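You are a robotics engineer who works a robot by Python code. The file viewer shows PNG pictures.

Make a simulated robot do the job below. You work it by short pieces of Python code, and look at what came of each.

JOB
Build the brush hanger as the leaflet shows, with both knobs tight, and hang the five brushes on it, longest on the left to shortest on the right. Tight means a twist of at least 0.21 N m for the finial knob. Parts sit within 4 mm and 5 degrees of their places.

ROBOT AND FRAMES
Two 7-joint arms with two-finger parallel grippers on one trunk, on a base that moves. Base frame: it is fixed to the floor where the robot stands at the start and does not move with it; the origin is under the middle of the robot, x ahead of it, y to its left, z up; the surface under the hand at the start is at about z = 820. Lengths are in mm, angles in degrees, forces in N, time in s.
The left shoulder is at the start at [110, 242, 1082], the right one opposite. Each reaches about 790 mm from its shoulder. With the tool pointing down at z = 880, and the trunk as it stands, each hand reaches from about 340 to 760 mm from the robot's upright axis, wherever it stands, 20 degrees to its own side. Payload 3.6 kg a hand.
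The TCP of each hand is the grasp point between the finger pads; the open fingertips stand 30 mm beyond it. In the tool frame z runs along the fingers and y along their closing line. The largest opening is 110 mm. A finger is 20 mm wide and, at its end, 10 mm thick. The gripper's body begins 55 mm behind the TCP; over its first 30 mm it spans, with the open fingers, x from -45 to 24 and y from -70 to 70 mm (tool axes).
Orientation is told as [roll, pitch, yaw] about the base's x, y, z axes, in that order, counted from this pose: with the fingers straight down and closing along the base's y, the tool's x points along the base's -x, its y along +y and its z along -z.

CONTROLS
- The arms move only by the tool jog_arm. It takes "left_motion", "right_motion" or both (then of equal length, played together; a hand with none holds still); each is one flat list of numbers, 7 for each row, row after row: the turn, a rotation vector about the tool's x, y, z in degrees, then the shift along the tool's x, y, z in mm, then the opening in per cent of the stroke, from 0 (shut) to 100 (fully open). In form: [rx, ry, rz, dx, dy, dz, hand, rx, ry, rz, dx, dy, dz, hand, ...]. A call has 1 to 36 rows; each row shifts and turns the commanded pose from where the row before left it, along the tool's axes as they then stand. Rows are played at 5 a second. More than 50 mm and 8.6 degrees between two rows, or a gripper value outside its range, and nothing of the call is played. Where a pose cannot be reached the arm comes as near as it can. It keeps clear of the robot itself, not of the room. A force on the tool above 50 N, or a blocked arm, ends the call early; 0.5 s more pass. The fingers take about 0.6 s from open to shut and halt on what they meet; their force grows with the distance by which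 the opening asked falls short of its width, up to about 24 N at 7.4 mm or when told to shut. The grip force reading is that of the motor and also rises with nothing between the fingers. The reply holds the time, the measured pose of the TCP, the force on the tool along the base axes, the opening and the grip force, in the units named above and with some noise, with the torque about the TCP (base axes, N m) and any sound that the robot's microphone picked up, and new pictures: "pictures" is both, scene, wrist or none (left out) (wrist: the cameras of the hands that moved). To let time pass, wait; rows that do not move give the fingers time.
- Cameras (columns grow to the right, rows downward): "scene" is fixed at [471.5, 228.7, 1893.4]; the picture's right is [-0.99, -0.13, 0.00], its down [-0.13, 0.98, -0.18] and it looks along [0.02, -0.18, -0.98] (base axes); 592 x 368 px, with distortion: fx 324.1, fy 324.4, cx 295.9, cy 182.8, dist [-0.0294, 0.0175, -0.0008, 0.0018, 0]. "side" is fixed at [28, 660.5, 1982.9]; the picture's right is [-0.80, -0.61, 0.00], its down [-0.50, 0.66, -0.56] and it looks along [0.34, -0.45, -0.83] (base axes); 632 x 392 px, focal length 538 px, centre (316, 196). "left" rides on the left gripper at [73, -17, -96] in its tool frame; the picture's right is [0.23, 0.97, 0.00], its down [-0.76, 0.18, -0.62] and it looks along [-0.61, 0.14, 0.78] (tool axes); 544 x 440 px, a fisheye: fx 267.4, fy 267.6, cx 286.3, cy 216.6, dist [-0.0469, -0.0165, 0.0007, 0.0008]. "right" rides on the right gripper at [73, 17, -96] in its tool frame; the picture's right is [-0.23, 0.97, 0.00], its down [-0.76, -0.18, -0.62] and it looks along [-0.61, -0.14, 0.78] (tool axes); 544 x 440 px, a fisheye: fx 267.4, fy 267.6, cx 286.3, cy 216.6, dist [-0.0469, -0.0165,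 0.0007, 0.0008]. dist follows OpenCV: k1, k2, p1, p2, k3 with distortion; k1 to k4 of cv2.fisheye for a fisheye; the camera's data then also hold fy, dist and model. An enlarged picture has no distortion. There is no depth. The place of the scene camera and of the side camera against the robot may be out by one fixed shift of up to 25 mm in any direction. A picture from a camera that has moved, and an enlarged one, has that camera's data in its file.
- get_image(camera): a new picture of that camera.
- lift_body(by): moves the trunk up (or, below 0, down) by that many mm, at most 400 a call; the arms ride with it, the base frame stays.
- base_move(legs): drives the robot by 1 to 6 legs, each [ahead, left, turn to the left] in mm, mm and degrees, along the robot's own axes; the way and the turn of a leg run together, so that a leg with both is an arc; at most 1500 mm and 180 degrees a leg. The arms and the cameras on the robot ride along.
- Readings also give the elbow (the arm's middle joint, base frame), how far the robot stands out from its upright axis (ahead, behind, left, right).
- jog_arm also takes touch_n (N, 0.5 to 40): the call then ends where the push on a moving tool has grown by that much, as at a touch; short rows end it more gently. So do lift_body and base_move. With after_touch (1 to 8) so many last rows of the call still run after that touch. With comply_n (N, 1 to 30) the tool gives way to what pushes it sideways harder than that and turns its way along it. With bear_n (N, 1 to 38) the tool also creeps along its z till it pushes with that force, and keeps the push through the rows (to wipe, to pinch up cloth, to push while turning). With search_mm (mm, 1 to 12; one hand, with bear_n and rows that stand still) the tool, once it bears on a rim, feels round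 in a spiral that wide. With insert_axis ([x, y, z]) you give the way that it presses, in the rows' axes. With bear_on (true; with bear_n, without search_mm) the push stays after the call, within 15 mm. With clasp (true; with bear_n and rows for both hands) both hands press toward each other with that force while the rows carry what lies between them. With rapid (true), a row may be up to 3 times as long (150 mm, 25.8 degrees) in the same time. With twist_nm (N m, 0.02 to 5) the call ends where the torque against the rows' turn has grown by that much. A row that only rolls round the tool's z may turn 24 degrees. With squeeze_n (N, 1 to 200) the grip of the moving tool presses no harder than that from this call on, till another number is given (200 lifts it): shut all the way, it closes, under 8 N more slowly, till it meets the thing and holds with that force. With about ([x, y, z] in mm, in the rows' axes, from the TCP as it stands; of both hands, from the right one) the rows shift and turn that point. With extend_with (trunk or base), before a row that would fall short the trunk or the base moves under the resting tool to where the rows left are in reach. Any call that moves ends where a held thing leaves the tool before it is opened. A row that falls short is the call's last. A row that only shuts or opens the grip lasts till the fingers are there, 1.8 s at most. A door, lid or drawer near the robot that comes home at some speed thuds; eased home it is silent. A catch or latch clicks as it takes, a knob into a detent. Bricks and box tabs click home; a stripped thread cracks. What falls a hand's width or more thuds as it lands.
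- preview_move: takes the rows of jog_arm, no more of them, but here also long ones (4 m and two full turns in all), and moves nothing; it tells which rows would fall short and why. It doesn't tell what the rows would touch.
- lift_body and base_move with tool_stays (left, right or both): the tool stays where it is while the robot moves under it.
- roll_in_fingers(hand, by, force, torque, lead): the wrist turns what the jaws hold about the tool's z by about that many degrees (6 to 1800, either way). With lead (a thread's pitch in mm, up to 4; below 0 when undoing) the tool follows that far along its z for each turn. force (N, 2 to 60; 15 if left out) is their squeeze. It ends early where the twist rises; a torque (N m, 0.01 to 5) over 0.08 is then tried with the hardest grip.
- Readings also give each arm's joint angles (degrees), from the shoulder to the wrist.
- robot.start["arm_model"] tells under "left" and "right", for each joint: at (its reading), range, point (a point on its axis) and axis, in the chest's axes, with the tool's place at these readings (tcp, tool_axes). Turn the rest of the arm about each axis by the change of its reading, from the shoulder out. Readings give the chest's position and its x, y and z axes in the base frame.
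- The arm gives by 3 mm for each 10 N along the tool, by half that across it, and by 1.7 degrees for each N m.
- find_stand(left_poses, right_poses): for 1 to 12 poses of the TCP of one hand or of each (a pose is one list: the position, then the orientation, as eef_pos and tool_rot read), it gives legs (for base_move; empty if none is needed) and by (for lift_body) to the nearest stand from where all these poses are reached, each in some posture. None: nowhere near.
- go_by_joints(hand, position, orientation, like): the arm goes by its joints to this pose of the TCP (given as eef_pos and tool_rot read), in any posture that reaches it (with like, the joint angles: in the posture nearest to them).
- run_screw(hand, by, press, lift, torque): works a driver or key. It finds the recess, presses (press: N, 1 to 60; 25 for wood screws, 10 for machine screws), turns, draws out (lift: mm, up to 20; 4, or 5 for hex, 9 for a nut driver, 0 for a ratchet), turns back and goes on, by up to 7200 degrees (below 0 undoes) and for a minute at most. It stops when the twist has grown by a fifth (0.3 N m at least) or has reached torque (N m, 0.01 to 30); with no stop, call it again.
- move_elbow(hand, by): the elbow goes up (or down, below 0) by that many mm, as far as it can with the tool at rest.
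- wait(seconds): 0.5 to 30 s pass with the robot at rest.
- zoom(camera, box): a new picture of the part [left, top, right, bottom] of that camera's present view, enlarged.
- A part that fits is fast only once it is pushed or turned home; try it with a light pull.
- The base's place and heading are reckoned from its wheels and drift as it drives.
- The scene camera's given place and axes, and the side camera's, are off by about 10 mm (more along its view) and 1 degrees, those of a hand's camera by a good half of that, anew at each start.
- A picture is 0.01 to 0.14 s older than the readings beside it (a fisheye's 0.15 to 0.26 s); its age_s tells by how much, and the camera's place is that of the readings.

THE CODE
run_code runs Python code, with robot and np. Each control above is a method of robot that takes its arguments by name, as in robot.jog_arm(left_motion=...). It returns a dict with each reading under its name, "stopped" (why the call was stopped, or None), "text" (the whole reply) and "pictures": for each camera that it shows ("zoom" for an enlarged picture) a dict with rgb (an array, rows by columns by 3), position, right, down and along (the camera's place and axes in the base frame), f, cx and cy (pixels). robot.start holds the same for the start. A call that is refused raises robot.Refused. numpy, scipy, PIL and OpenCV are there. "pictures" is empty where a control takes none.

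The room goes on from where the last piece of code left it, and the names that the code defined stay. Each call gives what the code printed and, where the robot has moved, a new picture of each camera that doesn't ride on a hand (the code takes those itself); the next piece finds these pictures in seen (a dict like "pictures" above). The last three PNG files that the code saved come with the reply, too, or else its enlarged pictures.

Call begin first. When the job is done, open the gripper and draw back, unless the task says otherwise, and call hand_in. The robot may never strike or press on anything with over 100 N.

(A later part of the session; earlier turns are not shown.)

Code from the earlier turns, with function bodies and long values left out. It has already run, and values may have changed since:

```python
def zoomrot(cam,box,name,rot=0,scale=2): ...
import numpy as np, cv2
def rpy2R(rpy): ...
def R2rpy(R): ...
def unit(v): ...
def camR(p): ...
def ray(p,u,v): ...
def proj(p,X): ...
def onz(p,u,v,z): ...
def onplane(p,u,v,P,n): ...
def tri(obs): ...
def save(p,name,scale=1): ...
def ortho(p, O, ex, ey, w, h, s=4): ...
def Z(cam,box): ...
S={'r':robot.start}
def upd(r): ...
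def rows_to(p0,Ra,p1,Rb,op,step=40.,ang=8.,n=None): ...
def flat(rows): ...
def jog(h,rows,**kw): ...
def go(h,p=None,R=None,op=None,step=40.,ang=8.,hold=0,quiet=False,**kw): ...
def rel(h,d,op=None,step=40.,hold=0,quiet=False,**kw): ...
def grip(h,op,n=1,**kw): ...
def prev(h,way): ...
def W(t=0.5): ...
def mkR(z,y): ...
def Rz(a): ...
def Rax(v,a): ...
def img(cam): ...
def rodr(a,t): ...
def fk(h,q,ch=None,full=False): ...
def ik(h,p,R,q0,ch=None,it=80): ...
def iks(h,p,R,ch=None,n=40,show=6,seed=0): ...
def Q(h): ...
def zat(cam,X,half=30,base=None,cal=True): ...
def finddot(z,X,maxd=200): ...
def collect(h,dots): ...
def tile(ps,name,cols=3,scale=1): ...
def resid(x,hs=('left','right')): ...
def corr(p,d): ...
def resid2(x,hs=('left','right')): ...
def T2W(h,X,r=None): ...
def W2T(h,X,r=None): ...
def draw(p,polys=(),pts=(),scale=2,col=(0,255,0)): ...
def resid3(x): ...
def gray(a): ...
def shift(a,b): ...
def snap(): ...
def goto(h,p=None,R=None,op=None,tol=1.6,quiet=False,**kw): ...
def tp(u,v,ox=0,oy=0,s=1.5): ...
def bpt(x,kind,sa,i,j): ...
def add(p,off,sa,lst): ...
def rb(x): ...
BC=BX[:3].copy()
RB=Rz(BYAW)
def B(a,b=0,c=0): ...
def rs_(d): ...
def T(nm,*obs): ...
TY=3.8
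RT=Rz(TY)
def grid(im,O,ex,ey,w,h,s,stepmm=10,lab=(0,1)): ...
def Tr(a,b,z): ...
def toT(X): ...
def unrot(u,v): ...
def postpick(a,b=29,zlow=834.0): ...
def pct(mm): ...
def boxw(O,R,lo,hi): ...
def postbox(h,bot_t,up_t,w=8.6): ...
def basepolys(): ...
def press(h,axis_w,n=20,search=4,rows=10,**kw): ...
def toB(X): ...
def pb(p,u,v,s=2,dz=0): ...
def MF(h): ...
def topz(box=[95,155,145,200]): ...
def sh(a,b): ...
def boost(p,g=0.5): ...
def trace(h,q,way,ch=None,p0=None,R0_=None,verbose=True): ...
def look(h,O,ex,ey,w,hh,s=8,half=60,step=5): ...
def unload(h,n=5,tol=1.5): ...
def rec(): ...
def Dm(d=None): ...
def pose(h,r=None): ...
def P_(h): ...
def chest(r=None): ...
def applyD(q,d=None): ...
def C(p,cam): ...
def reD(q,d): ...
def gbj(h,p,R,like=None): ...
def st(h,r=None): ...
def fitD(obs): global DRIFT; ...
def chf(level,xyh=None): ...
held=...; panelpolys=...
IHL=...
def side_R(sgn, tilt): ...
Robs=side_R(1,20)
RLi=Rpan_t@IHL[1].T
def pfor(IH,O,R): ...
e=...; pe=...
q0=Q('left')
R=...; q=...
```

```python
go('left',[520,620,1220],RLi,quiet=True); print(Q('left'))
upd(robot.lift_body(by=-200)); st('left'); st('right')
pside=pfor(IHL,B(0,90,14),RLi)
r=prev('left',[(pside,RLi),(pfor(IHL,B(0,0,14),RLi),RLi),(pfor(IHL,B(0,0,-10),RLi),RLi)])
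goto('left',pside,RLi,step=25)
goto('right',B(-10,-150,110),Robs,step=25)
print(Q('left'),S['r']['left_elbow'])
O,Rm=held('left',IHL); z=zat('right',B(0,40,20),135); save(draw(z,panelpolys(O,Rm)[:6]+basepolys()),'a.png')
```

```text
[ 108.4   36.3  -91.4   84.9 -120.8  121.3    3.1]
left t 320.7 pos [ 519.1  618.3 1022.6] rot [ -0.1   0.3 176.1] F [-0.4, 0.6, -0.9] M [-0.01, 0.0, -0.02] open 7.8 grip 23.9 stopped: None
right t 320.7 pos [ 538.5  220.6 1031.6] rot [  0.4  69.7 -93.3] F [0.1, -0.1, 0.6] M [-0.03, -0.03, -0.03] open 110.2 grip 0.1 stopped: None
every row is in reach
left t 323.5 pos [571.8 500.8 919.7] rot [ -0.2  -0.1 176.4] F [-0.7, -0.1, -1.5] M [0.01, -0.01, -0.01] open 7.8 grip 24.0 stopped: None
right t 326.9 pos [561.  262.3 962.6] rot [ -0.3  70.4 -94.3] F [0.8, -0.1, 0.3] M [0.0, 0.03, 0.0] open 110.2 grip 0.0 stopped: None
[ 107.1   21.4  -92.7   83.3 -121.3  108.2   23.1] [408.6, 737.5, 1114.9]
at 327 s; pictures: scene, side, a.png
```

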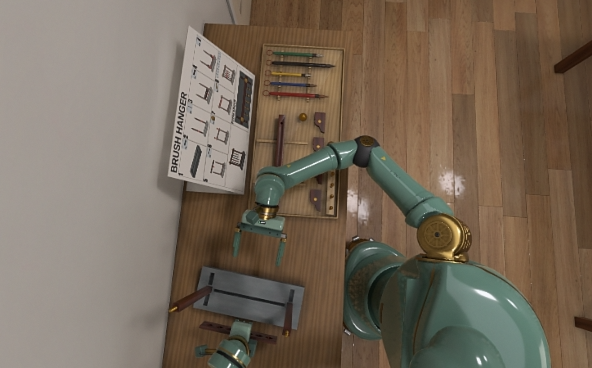

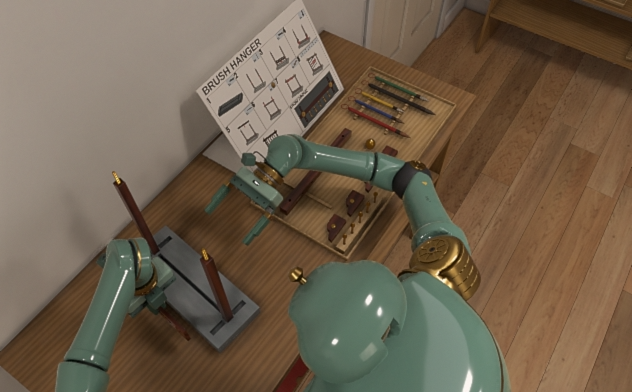

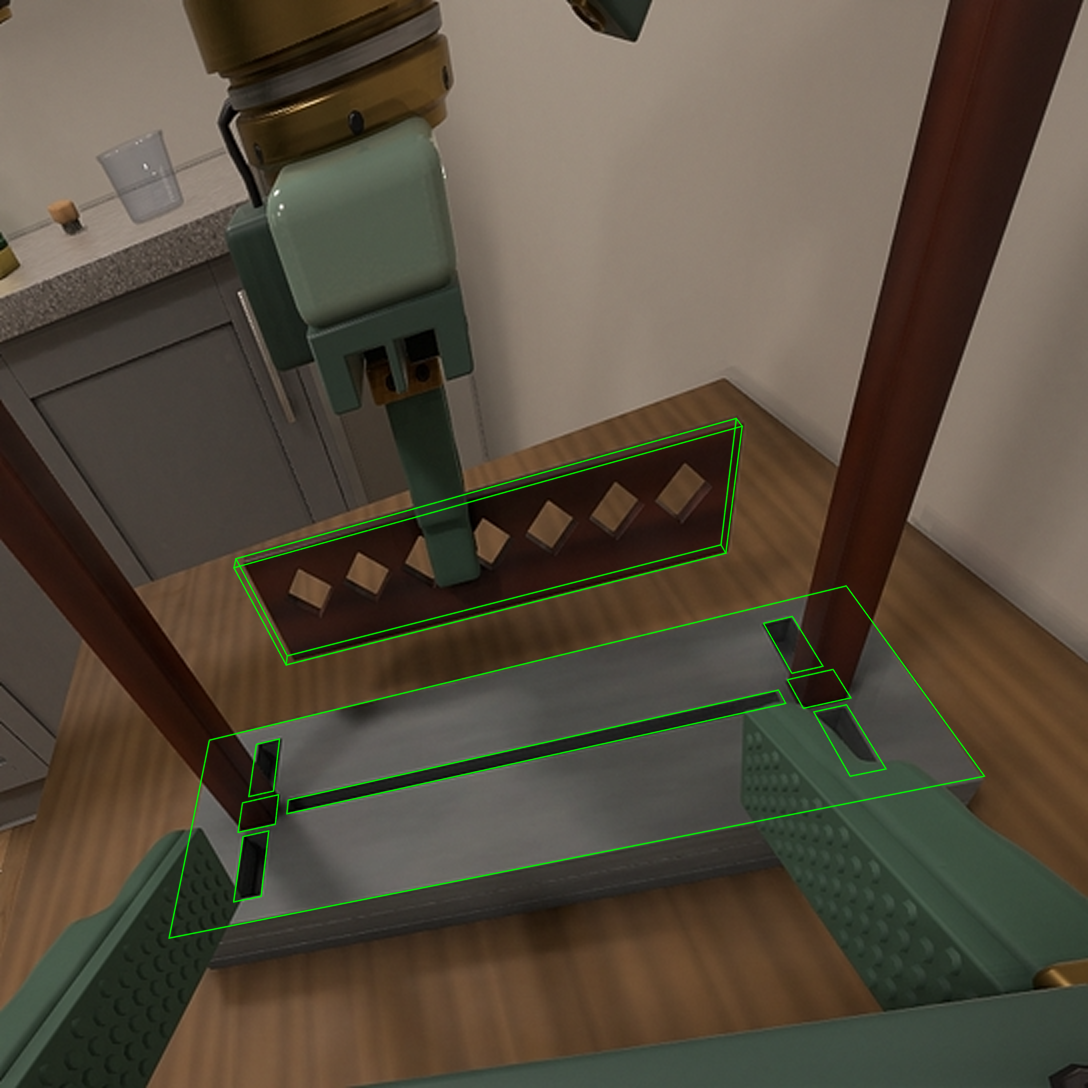

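```python
grip('right',pct(20))
r=go('left',pfor(IHL,B(0,0,10),RLi),RLi,step=10,hold=1,touch_n=3)
if not r['stopped']:
    goto('left',pfor(IHL,B(0,0,4),RLi),RLi,tol=1)
O,Rm=held('left',IHL); print(toB(O),S['r']['left_elbow'])
def ends():
    O,Rm=held('left',IHL)
    za=zat('right',B(-108,0,2),16); zb_=zat('right',B(108,0,2),16)
    zl=zat('left',B(40,0,0),35); zl2=zat('left',B(-60,0,0),35)
    return za,zb_,zl,zl2
E=ends(); tile([draw(z,[],scale=1.5) for z in E],'a.png',2)
```

```text
right t 327.9 pos [561.7 262.1 961.5] rot [ -0.7  70.4 -94.7] F [1.0, 0.5, 0.5] M [0.0, 0.01, 0.0] open 20.7 grip 0.1 stopped: None
left t 331.9 pos [564.2 410.2 918.1] rot [  0.    0.1 176.1] F [-0.3, -0.2, -0.7] M [-0.03, 0.0, 0.01] open 7.8 grip 24.6 stopped: None
left t 332.6 pos [565.6 410.5 910. ] rot [  0.    0.1 176.1] F [0.7, -0.3, 0.4] M [-0.01, 0.01, 0.01] open 7.8 grip 24.3 stopped: None
[-0.15 -0.94  4.46] [421.6, 664.0, 1108.4]
at 333 s; pictures: scene, side, a.png
```

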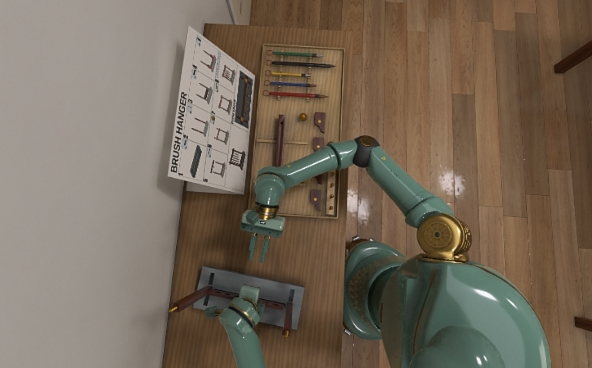

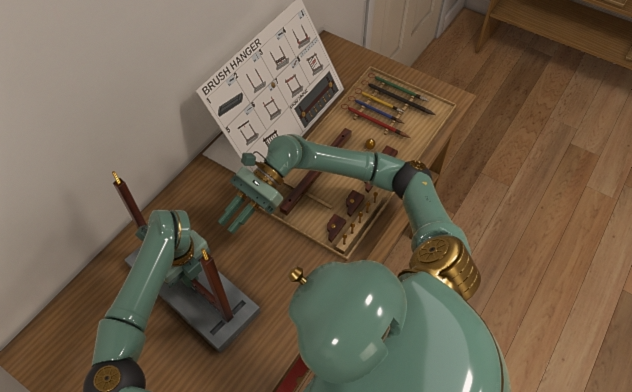

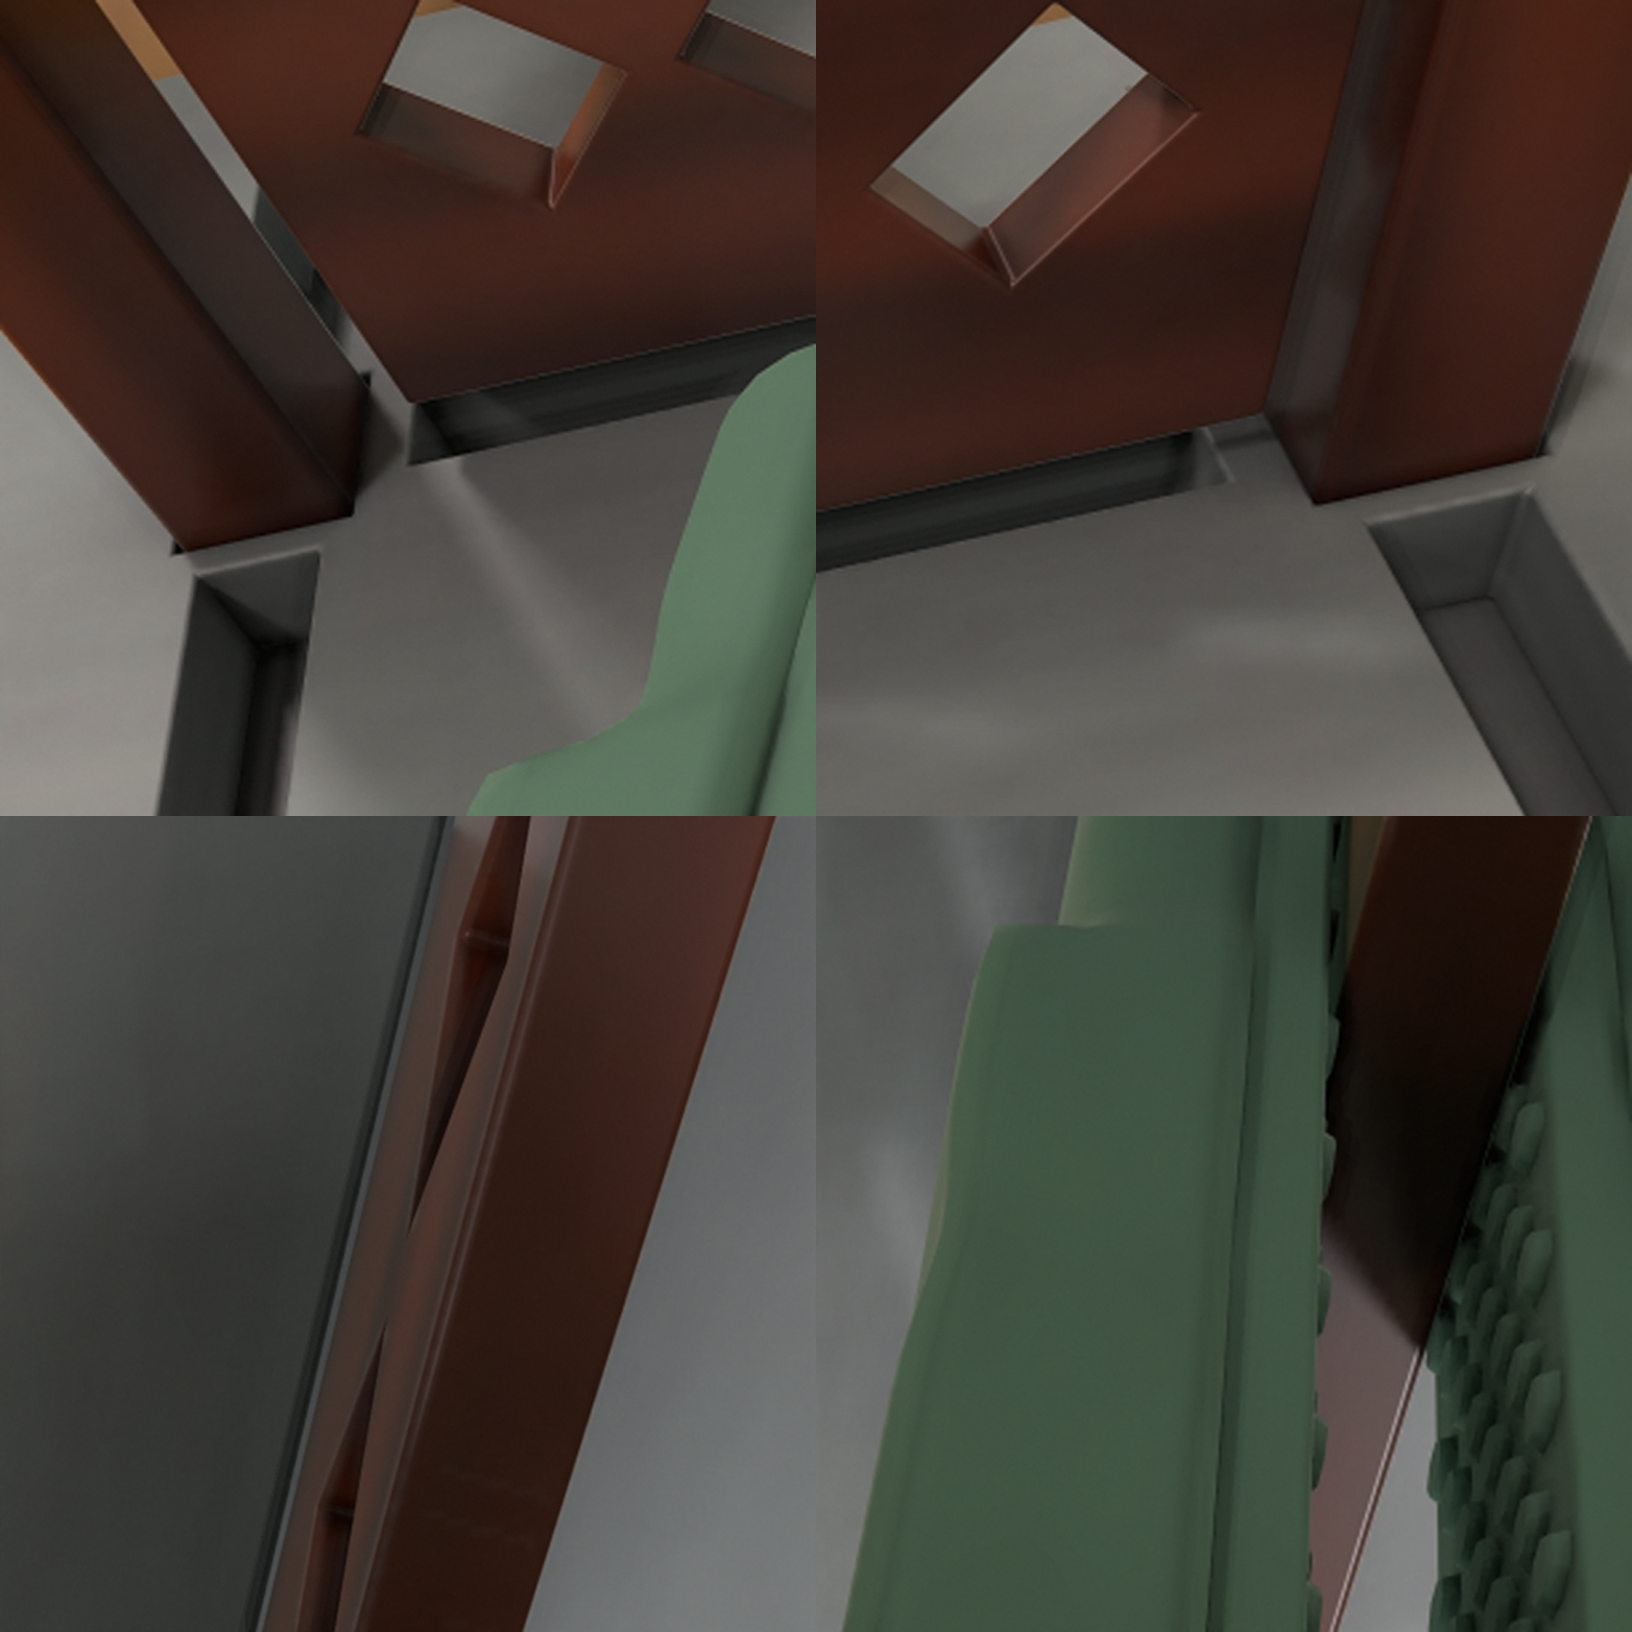

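```python
for z,pc,sc_ in ((E[0],(413,403),(407,466)),(E[1],(449,413),(422,483))):
    s_=toB(onz(z,*tp(*sc_),BC[2])); p_=toB(onplane(z,*tp(*pc),B(0,s_[1]+0.5-0.7,0),RB[:,1])); print(s_,p_,p_-s_)
```

```text
[-109.54   -4.41    0.  ] [-105.17   -4.61    7.68] [ 4.37 -0.2   7.68]
[109.09  -5.62   0.  ] [109.74  -5.82   7.19] [ 0.65 -0.2   7.19]
at 333 s; pictures: none, as the robot has not moved
```

```python
p,R=pose('left')
goto('left',p+RB@[-2.5,0.6,-2],R,tol=0.9)
r=rel('left',[0,0,-18],step=1.5,touch_n=3)
O,Rm=held('left',IHL); print(toB(O))
E=ends(); tile([draw(z,[],scale=1.1) for z in E[:3]],'a.png',3)
```

```text
left t 334.9 pos [563.2 410.7 906.7] rot [  0.1   0.1 176.1] F [-0.1, 0.7, -1.2] M [0.01, -0.03, -0.02] open 7.8 grip 23.7 stopped: None
left t 336.1 pos [563.9 410.2 904.1] rot [  0.1   0.1 176.2] F [-0.4, 0.0, -1.1] M [0.0, 0.01, 0.01] open 7.8 grip 24.2 stopped: stopped in row 4 (left hand): the force on the tool changed by as much as was asked; the commanded pose now lies on the row's line, as far along as the tool got
[-1.83 -1.42 -1.44]
at 336 s; pictures: scene, side, a.png
```

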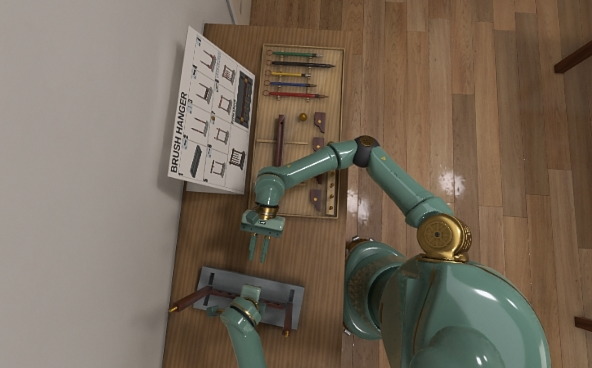

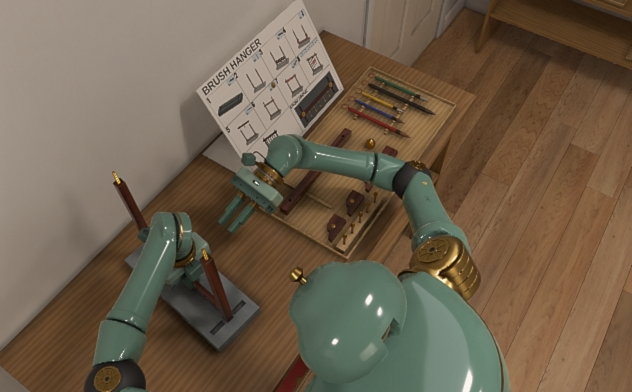

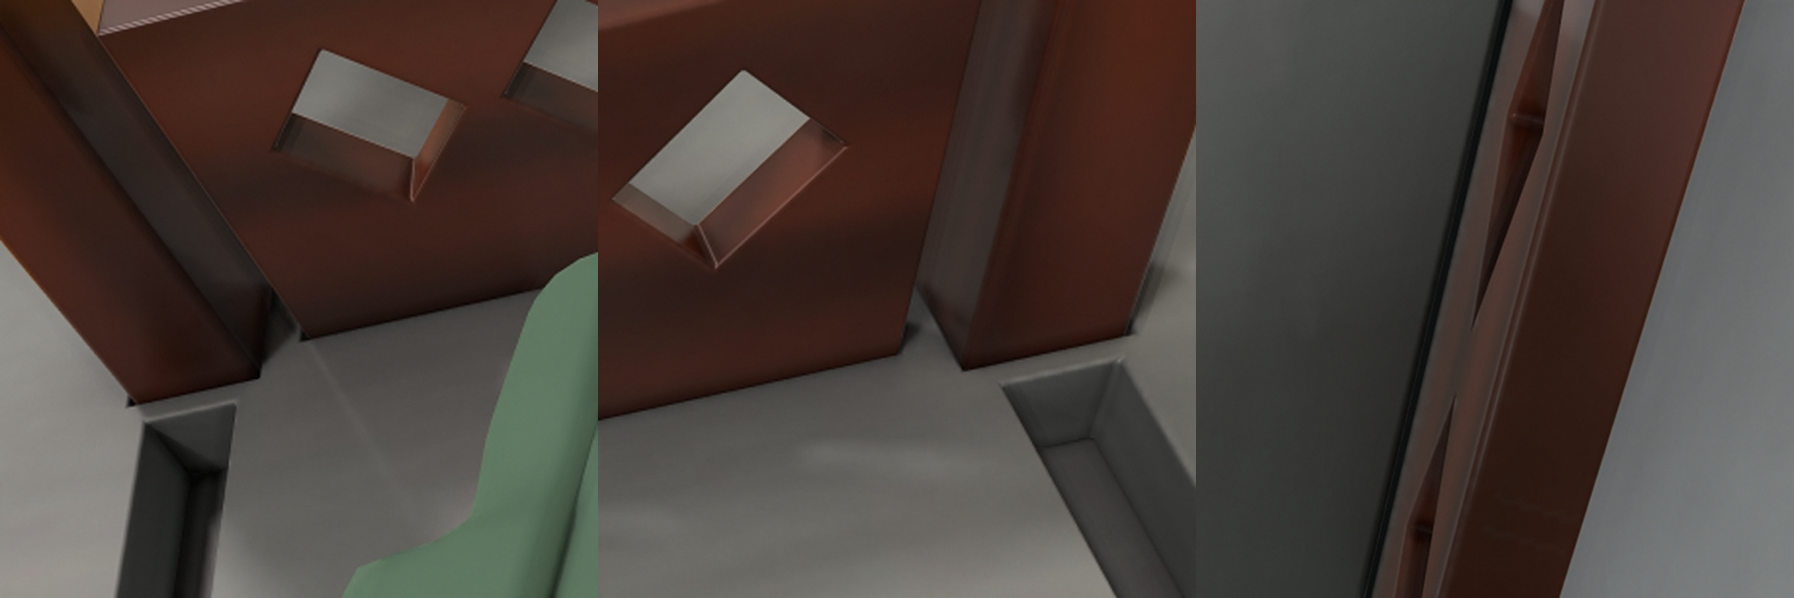

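```python
rel('left',RB@[0,1.1,0],quiet=True)
r=press('left',[0,0,-1],10,2,rows=8)
O,Rm=held('left',IHL); print(toB(O))
E=ends(); tile([draw(z,[],scale=1.1) for z in E[:3]],'a.png',3)
```

```text
left t 353.3 pos [564.  409.7 892. ] rot [ -1.   -0.6 176. ] F [-6.2, 4.6, 2.8] M [0.13, -0.11, 0.1] open 7.8 grip 23.9 stopped: stopped in row 8 (left hand): it sank and bears again, or is held from two sides; the commanded pose is now the measured one
    the left tool went since the first touch: [1.7, -1.6, -5.2]
[ -2.34  -0.95 -13.7 ]
at 353 s; pictures: scene, side, a.png
```

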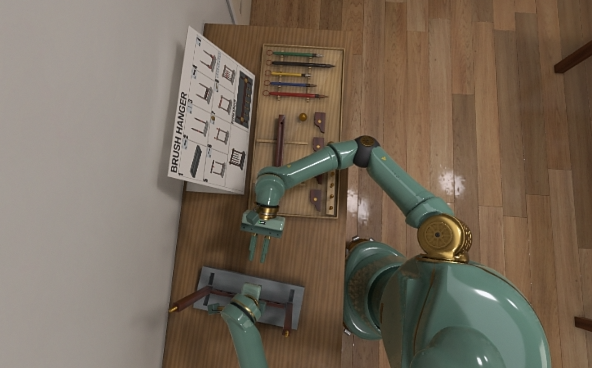

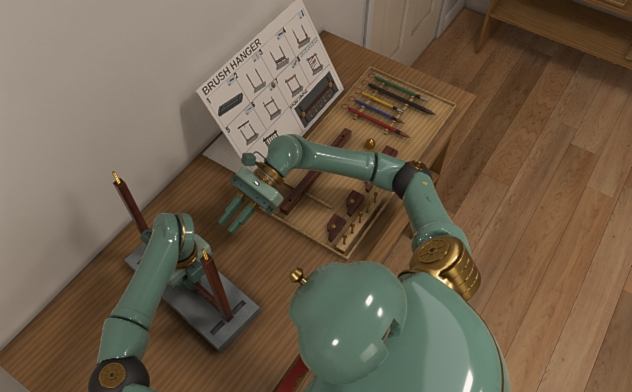

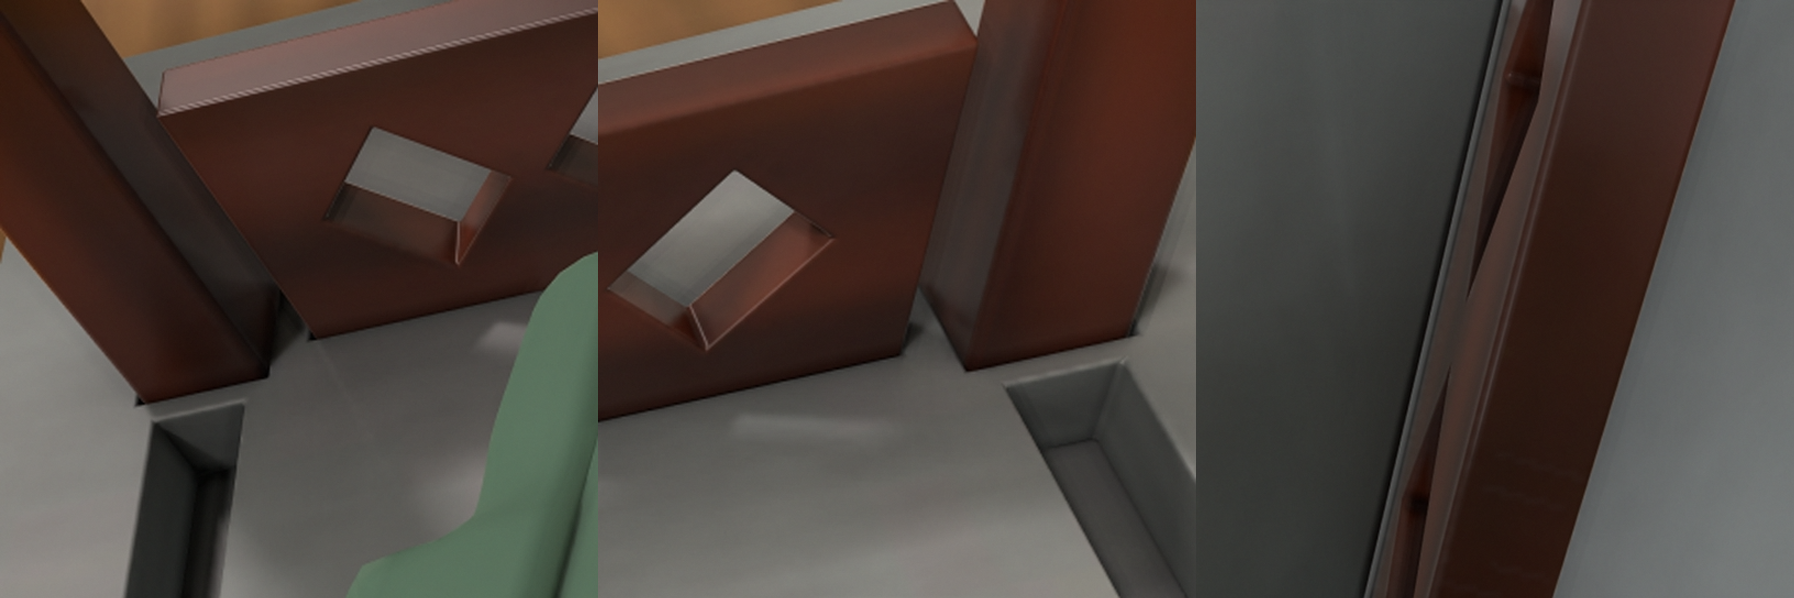

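```python
unload('left')
r=press('left',[0,0,-1],14,None,rows=8); O,Rm=held('left',IHL); print(toB(O))
unload('left')
grip('left',pct(30),n=2)
p,R=pose('left'); go('left',p+[0,0,45],step=12)
go('left',B(-20,130,110),step=25)
ims=[]
for a in(-95,95):
    z=zat('right',B(a,-4,18),32); O=B(a,-4.2,20); ims.append(grid(ortho(z,O,RB[:,0],[0,0,-1],70,60,10),O,0,0,70,60,10,5))
tile(ims,'a.png',2)
```

```text
unloaded [563.9 409.4 892.8] [ 0.49 -0.86 -0.41]
left t 358.4 pos [562.5 409.1 891.6] rot [ -0.8  -0.4 175.9] F [1.1, 1.4, 14.9] M [0.08, 0.07, 0.14] open 7.8 grip 24.1 stopped: None
[ -3.61  -1.85 -14.06]
unloaded [563.5 410.  892.2] [ 0.78 -0.62 -0.07]
left t 364.6 pos [562.6 412.6 891.3] rot [ -0.7  -0.6 175.8] F [-0.4, 0.2, -0.1] M [0.01, 0.0, -0.02] open 29.5 grip 0.1 stopped: None
left t 365.8 pos [562.7 411.3 938. ] rot [ -0.7  -0.6 175.8] F [0.2, -0.9, 0.6] M [0.02, 0.07, 0.0] open 29.5 grip 0.2 stopped: None
left t 367.6 pos [569.2 541.1 961.5] rot [ -0.7  -0.6 175.8] F [-0.3, -0.3, -0.2] M [-0.02, -0.01, -0.01] open 29.5 grip 0.0 stopped: None
at 368 s; pictures: scene, side, a.png
```

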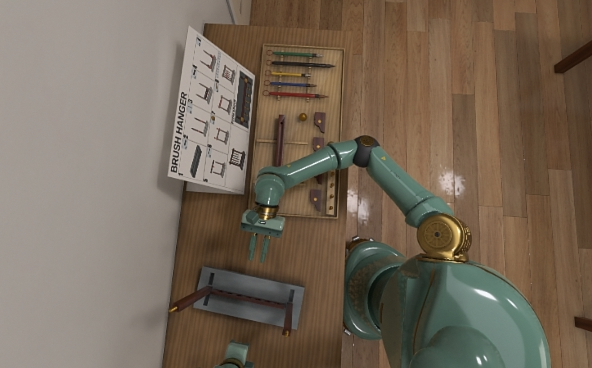

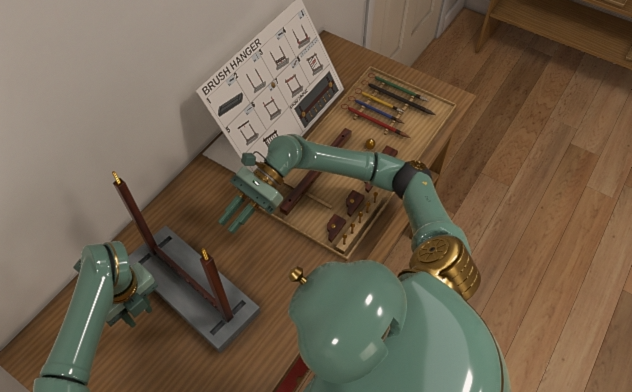

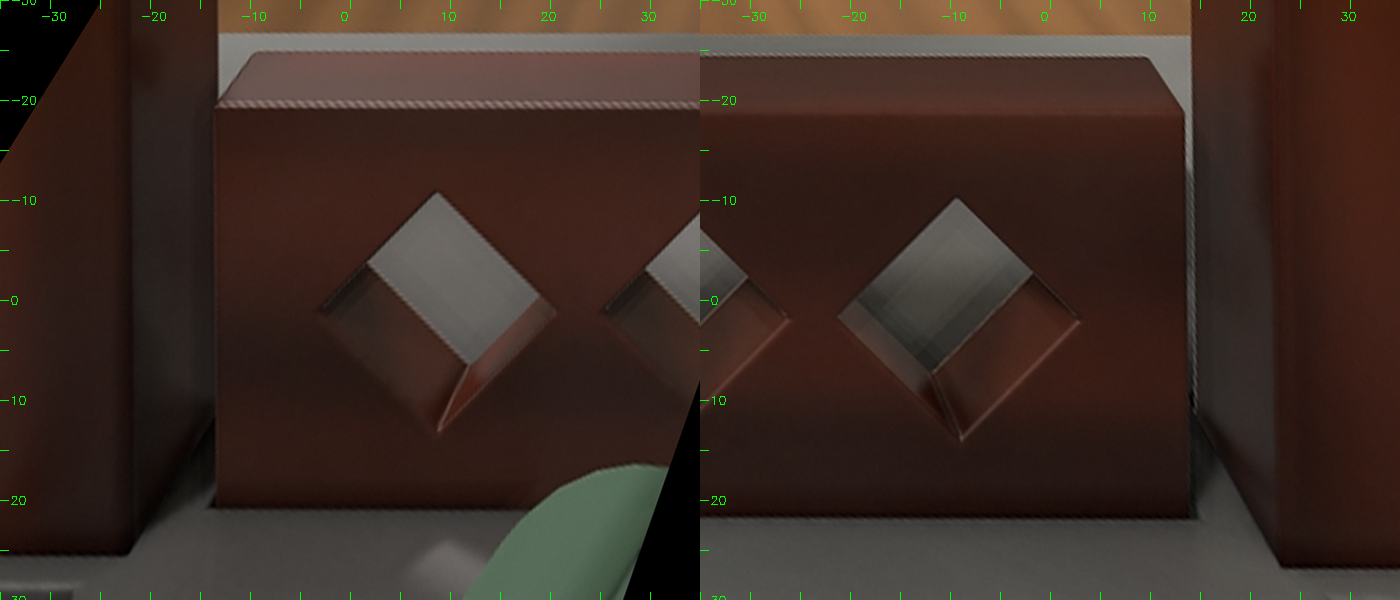

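```python
go('right',[520,200,1000],rpy2R([0,30,-90]),op=100,quiet=True)
goto('right',Tr(-80,40,930),rpy2R([0,0,TY-90]))
O=Tr(-76,95,836); im1,zb1=look('right',O,RT[:,0],-RT[:,1],110,100,8,half=85); zp1=zat('right',Tr(-126,85,865),40)
goto('right',Tr(-60,70,930),rpy2R([0,0,TY-15]))
im2,zb2=look('right',O,RT[:,0],-RT[:,1],110,100,8,half=85); zp2=zat('right',Tr(-126,85,865),40)
tile([im1,im2],'a.png',2); tile([zp1,zp2],'b.png',2,1.5)
```

```text
right t 372.5 pos [416.5  34.1 930.1] rot [ -0.1   0.1 -86.1] F [0.1, -0.2, -0.9] M [-0.02, 0.04, 0.0] open 109.8 grip 0.1 stopped: None
right t 375.0 pos [435.4  66.4 929.2] rot [  0.    0.  -11.4] F [-1.1, 0.5, 0.6] M [0.0, 0.02, 0.0] open 109.8 grip 0.1 stopped: None
at 375 s; pictures: scene, side, a.png, b.png
```

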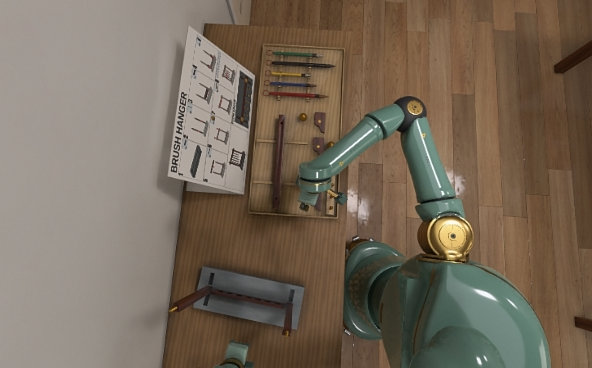

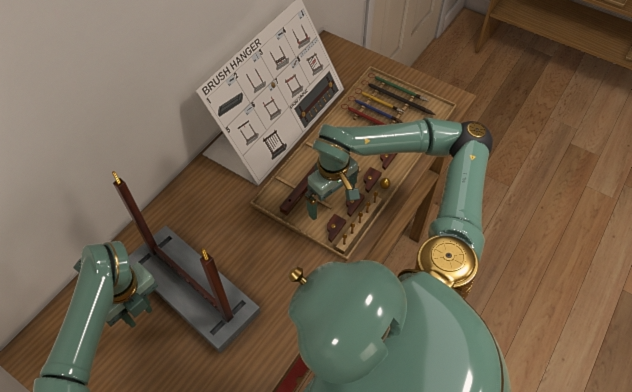

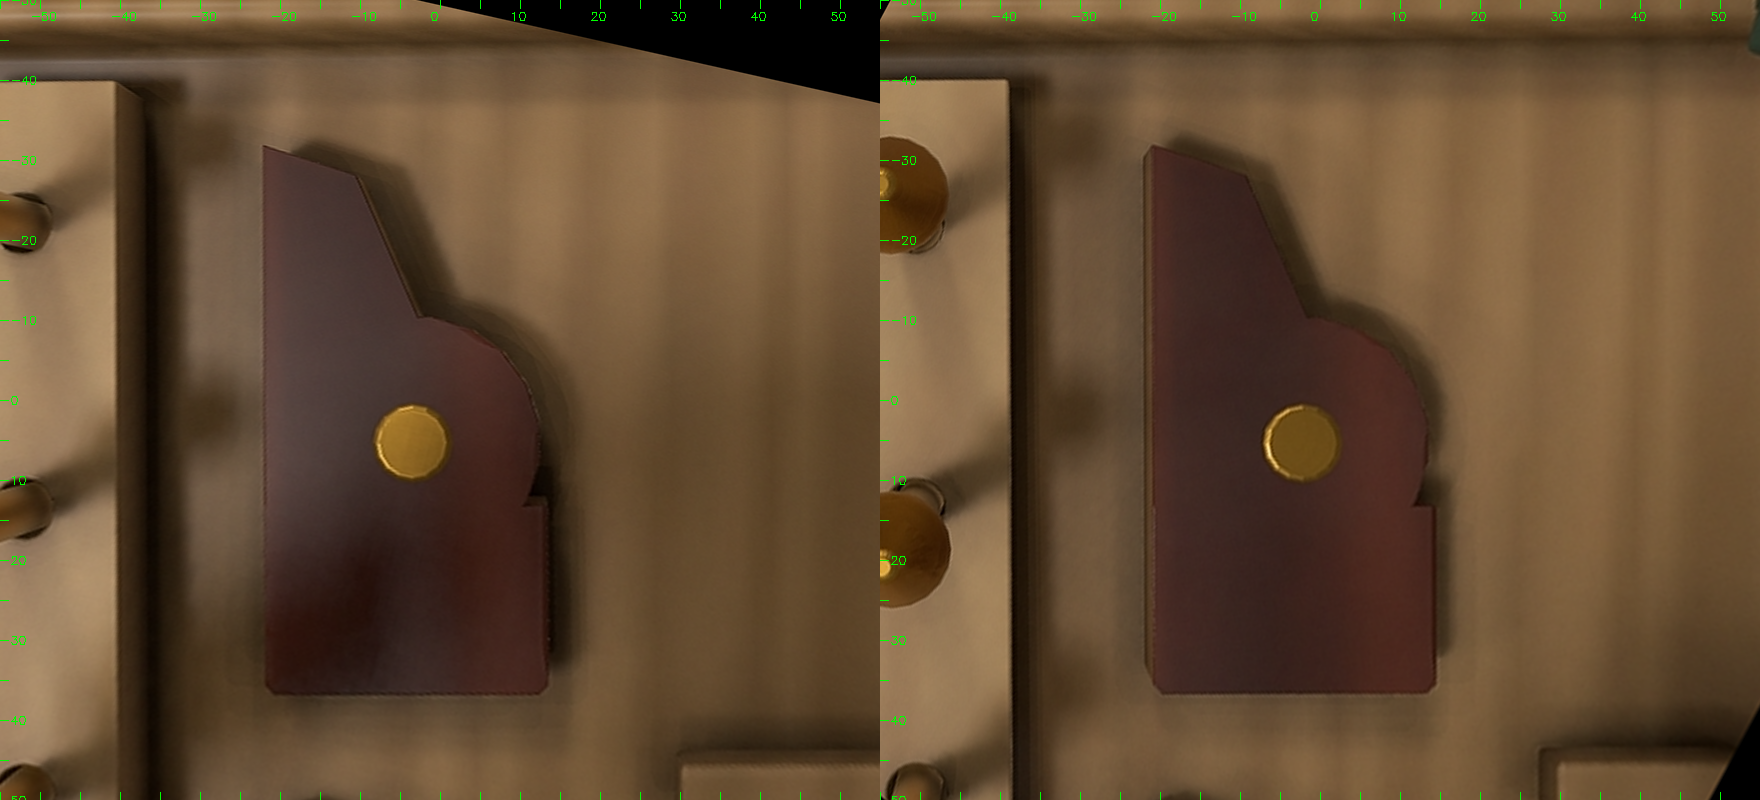

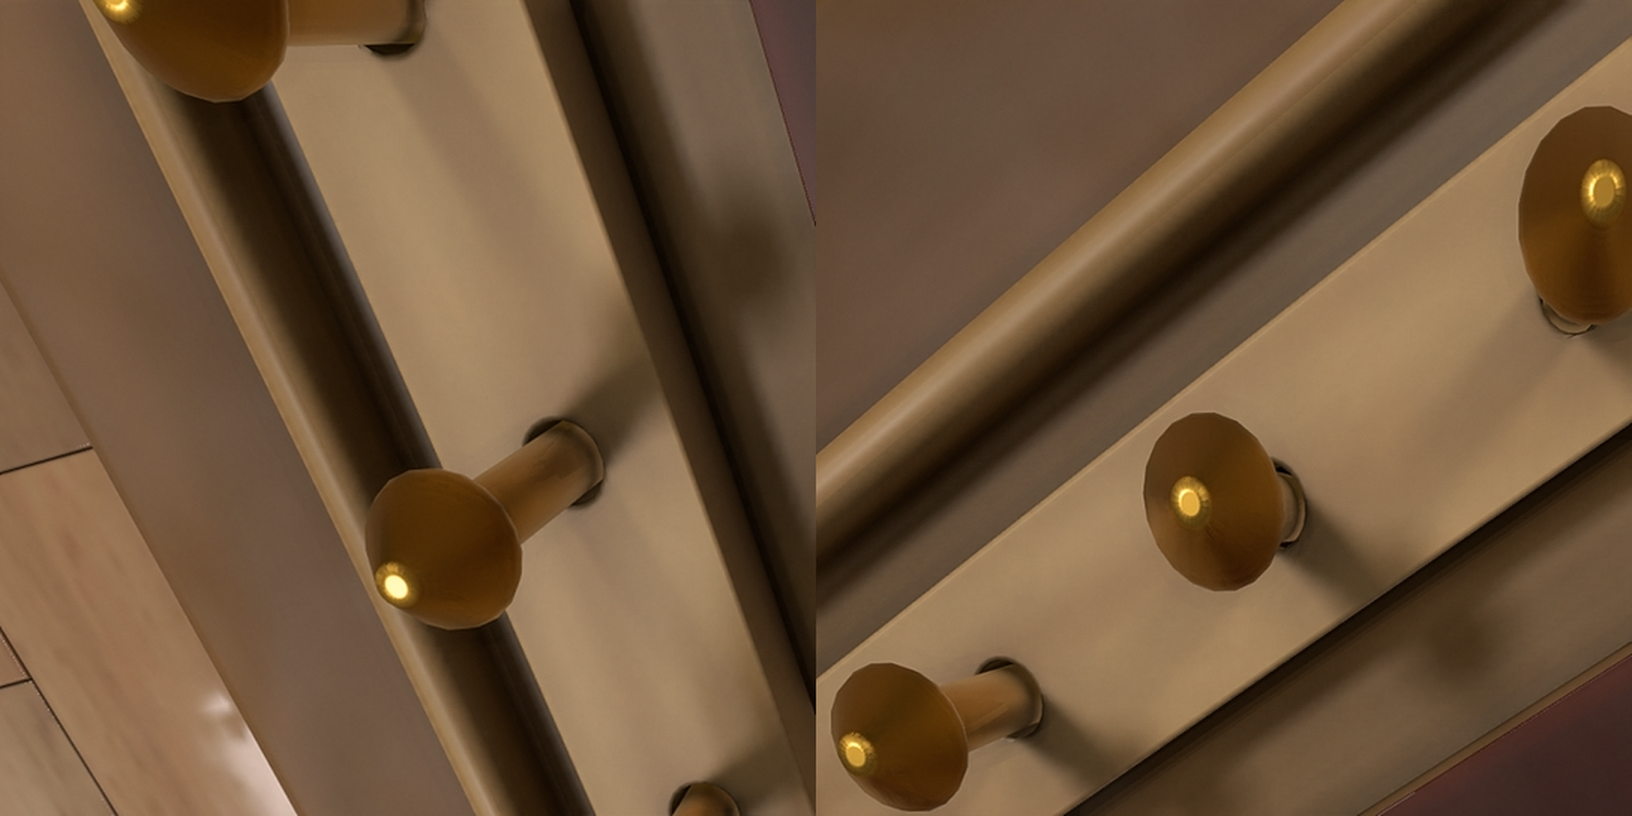

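```python
X=T('peg tip',(zp1,tp(396,586)),(zp2,tp(1189,502,816))); print(toT(X))
X=T('peg hole',(zp1,tp(564,461)),(zp2,tp(1270,503,816))); print(toT(X))
ims=[]
for h in('right','left'):
  for op in(40,6):
    grip(h,pct(op),n=3); W(0.5); w=S['r'][h+'_opening']/2
    z=zat(h,T2W(h,[10,0,28]),45); O=T2W(h,[10,0,20]); p,R=pose(h)
    ims.append(grid(ortho(z,O,R[:,1],-R[:,2],70,30,12),O,0,0,70,30,12,5))
tile(ims,'a.png',2)
```

```text
peg tip [368.1   73.27 885.27] [0.4 0.4]
[-126.75   81.85  885.27]
peg hole [368.3   73.49 840.42] [0. 0.]
[-126.54   82.06  840.42]
right t 376.2 pos [434.6  66.  929.9] rot [ -0.    0.1 -11.4] F [-0.2, 0.4, -0.5] M [-0.02, 0.07, 0.0] open 40.5 grip 0.0 stopped: None
right t 377.8 pos [435.1  65.7 929.3] rot [  0.    0.1 -11.5] F [0.0, 0.6, 0.5] M [0.03, 0.02, 0.03] open 6.9 grip 0.1 stopped: None
left t 379.3 pos [569.7 540.9 962. ] rot [ -0.7  -0.6 175.8] F [0.2, 0.3, -0.6] M [-0.03, -0.01, 0.03] open 39.4 grip 0.1 stopped: None
left t 380.8 pos [569.3 540.8 961.3] rot [ -0.7  -0.7 175.8] F [-0.5, -0.5, -0.2] M [-0.01, 0.02, 0.0] open 5.5 grip 0.0 stopped: None
at 381 s; pictures: scene, side, a.png
```

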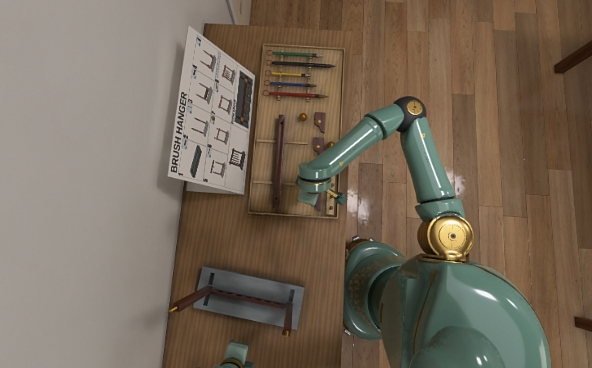

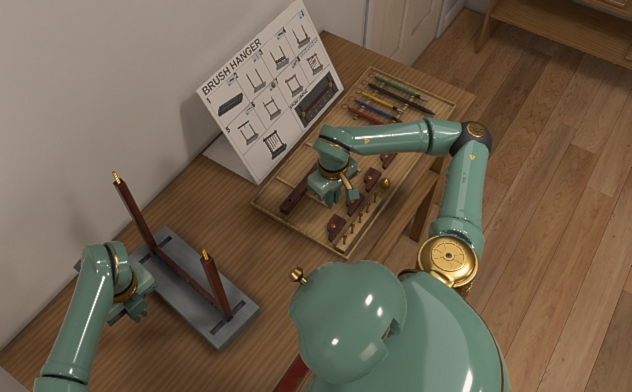

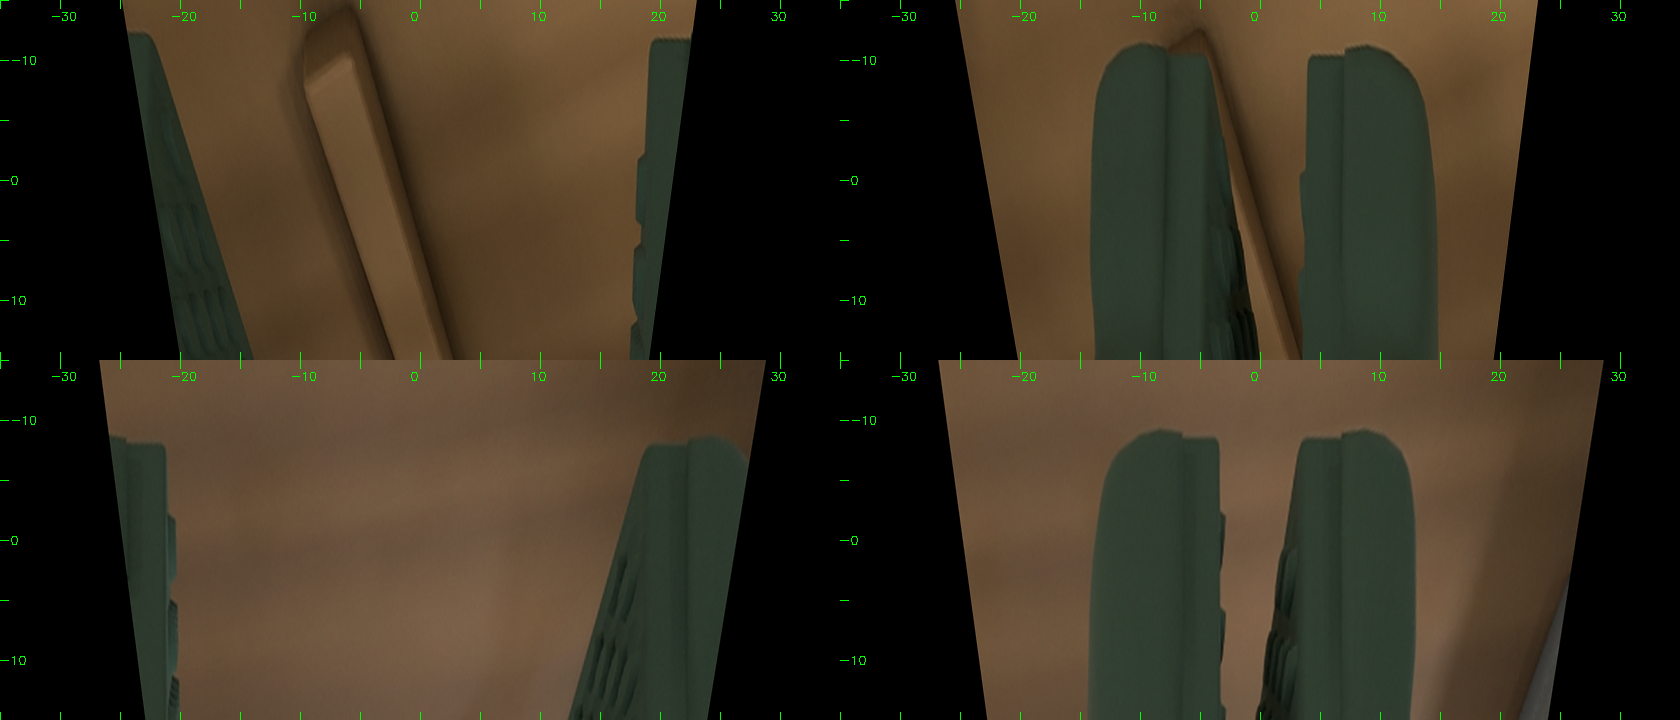

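```python
BRO=np.array([[-17.65,1],[-16.6,0],[16.6,0],[17.65,1],[17.65,23.5],[14.8,23.5],[16.5,31.4],[15,38],[11,43.5],[5,46.5],[1.3,47],[-6,64.7],[-17.65,68.5],[-17.65,1]])
def bracepolys(O,Rm): # brace frame: X=width (back to front), Y=normal, Z=up
    return [[O+Rm@[w,y,u] for w,u in BRO] for y in(-5.9,5.9)]
Rbr_tray=np.array([RT[:,0],np.cross(RT[:,1],RT[:,0]),RT[:,1]]).T
def brace_pickR(th): t=np.radians(th); return mkR(RT@[0,-np.sin(t),-np.cos(t)],RT[:,0])
Rbp=brace_pickR(30)
def brace_target(sgn): return RB@np.array([[0,sgn,0],[-sgn,0,0],[0,0,1.]]).T
Rbt=brace_target(-1); print(np.linalg.det(Rbt),np.linalg.det(Rbr_tray))
Ob=Tr(-79,58.3,830); pk=Ob+RT@[0,11.3,0.5]-30*Rbp[:,2]
IH=(Rbp.T@(Ob-pk),Rbp.T@Rbr_tray); Rsd=Rbt@IH[1].T; SD=np.array([600,260,821.]); psd=pfor(IH,SD,Rsd); print(psd,Rsd)
def brace_gripR(Rbt,phi=35):
    t=np.radians(phi); z=-Rbt[:,0]*np.sin(t)-Rbt[:,2]*np.cos(t); x=Rbt[:,0]*np.cos(t)-Rbt[:,2]*np.sin(t); return np.array([x,np.cross(z,x),z]).T
Rg=brace_gripR(Rbt); pg_=SD+Rbt@[-2,0,27]-30*Rg[:,2]; print(pg_,R2rpy(Rg))
IH2=(Rg.T@(SD-pg_),Rg.T@Rbt)
way=[(pk+[0,0,60],Rbp),(pk,Rbp),(pk+[0,0,110],Rbp),(psd+[0,0,100],Rsd),(psd,Rsd),(psd+[-30,0,80],Rsd),(pg_-80*Rg[:,2],Rg),(pg_,Rg),(pg_+[0,0,60],Rg),(pfor(IH2,B(-124,-30.5,10),Rg),Rg),(pfor(IH2,B(-124,-130.5,10),Rg),Rg),(pfor(IH2,B(124,-30.5,10),Rg),Rg)]
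prev('right',way); print(trace('right',Q('right'),way))
```

```text
0.9999999999999998 1.0000000000000004
[573.57 261.7  847.3 ] [[ 0.5  -0.06  0.86]
 [-0.03 -1.   -0.06]
 [ 0.87 -0.   -0.5 ]]
[599.02 244.82 872.57] [ -0.   -35.    86.32]
right hand would fall short: row 14, 15, 16, 17 (row 14: joint 3, 5 at its end (1 is at the shoulder); short by 20.0 mm and 11.0 degrees; another posture of the arm reaches the last pose; with extend_with the robot looks for a place from which the rows are in reach)
    [416.  79. 916.] [ 109.   61. -100.  132. -163.  147.  -83.] 0.0 elbow [ 292.  -89. 1109.]
    [416.  79. 856.] [ 101.   59. -104.  130. -163.  136.  -73.] 0.0 elbow [ 297.  -86. 1083.]
    [416.  79. 966.] [ 122.   60. -103.  132. -155.  150.  -87.] 0.0 elbow [ 287.  -88. 1147.]
    [574. 262. 947.] [ 144.   14. -146.  126. -163.   74.  117.] 10.2 elbow [ 361.  107. 1278.]
    [574. 262. 847.] [ 129.   10. -146.  116. -163.   76.  116.] 38.0 elbow [ 403.  133. 1209.]
    [544. 262. 927.] [ 144.   11. -146.  130. -163.   79.  120.] 19.1 elbow [ 365.  124. 1277.]
    [596. 199. 938.] [ 121.   47. -118.   85.  -63.   68.   96.] 0.0 elbow [ 339.  -42. 1153.]
    [599. 245. 873.] [ 113.   41. -117.   84.  -62.   57.  101.] 0.0 elbow [ 365.  -16. 1123.]
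    [599. 245. 933.] [ 120.   42. -117.   85.  -62.   64.  102.] 0.0 elbow [ 357.  -20. 1154.]
    [454. 373. 915.] [ 129.   33. -126.  120.  -79.   32.  157.] 0.1 elbow [ 368.   18. 1201.]
    [447. 273. 915.] [ 132.   53. -130.  125.  -75.   42.  136.] 0.1 elbow [ 304.  -67. 1179.]
    [701. 357. 915.] [ 108.    9. -114.   36.  -57.   77.   87.] 0.1 elbow [ 425.  150. 1109.]
(False, np.float64(1.0), array([ 107.86,    8.52, -113.56,   36.26,  -57.17,   77.31,   87.21]))
at 381 s; pictures: scene, side
```

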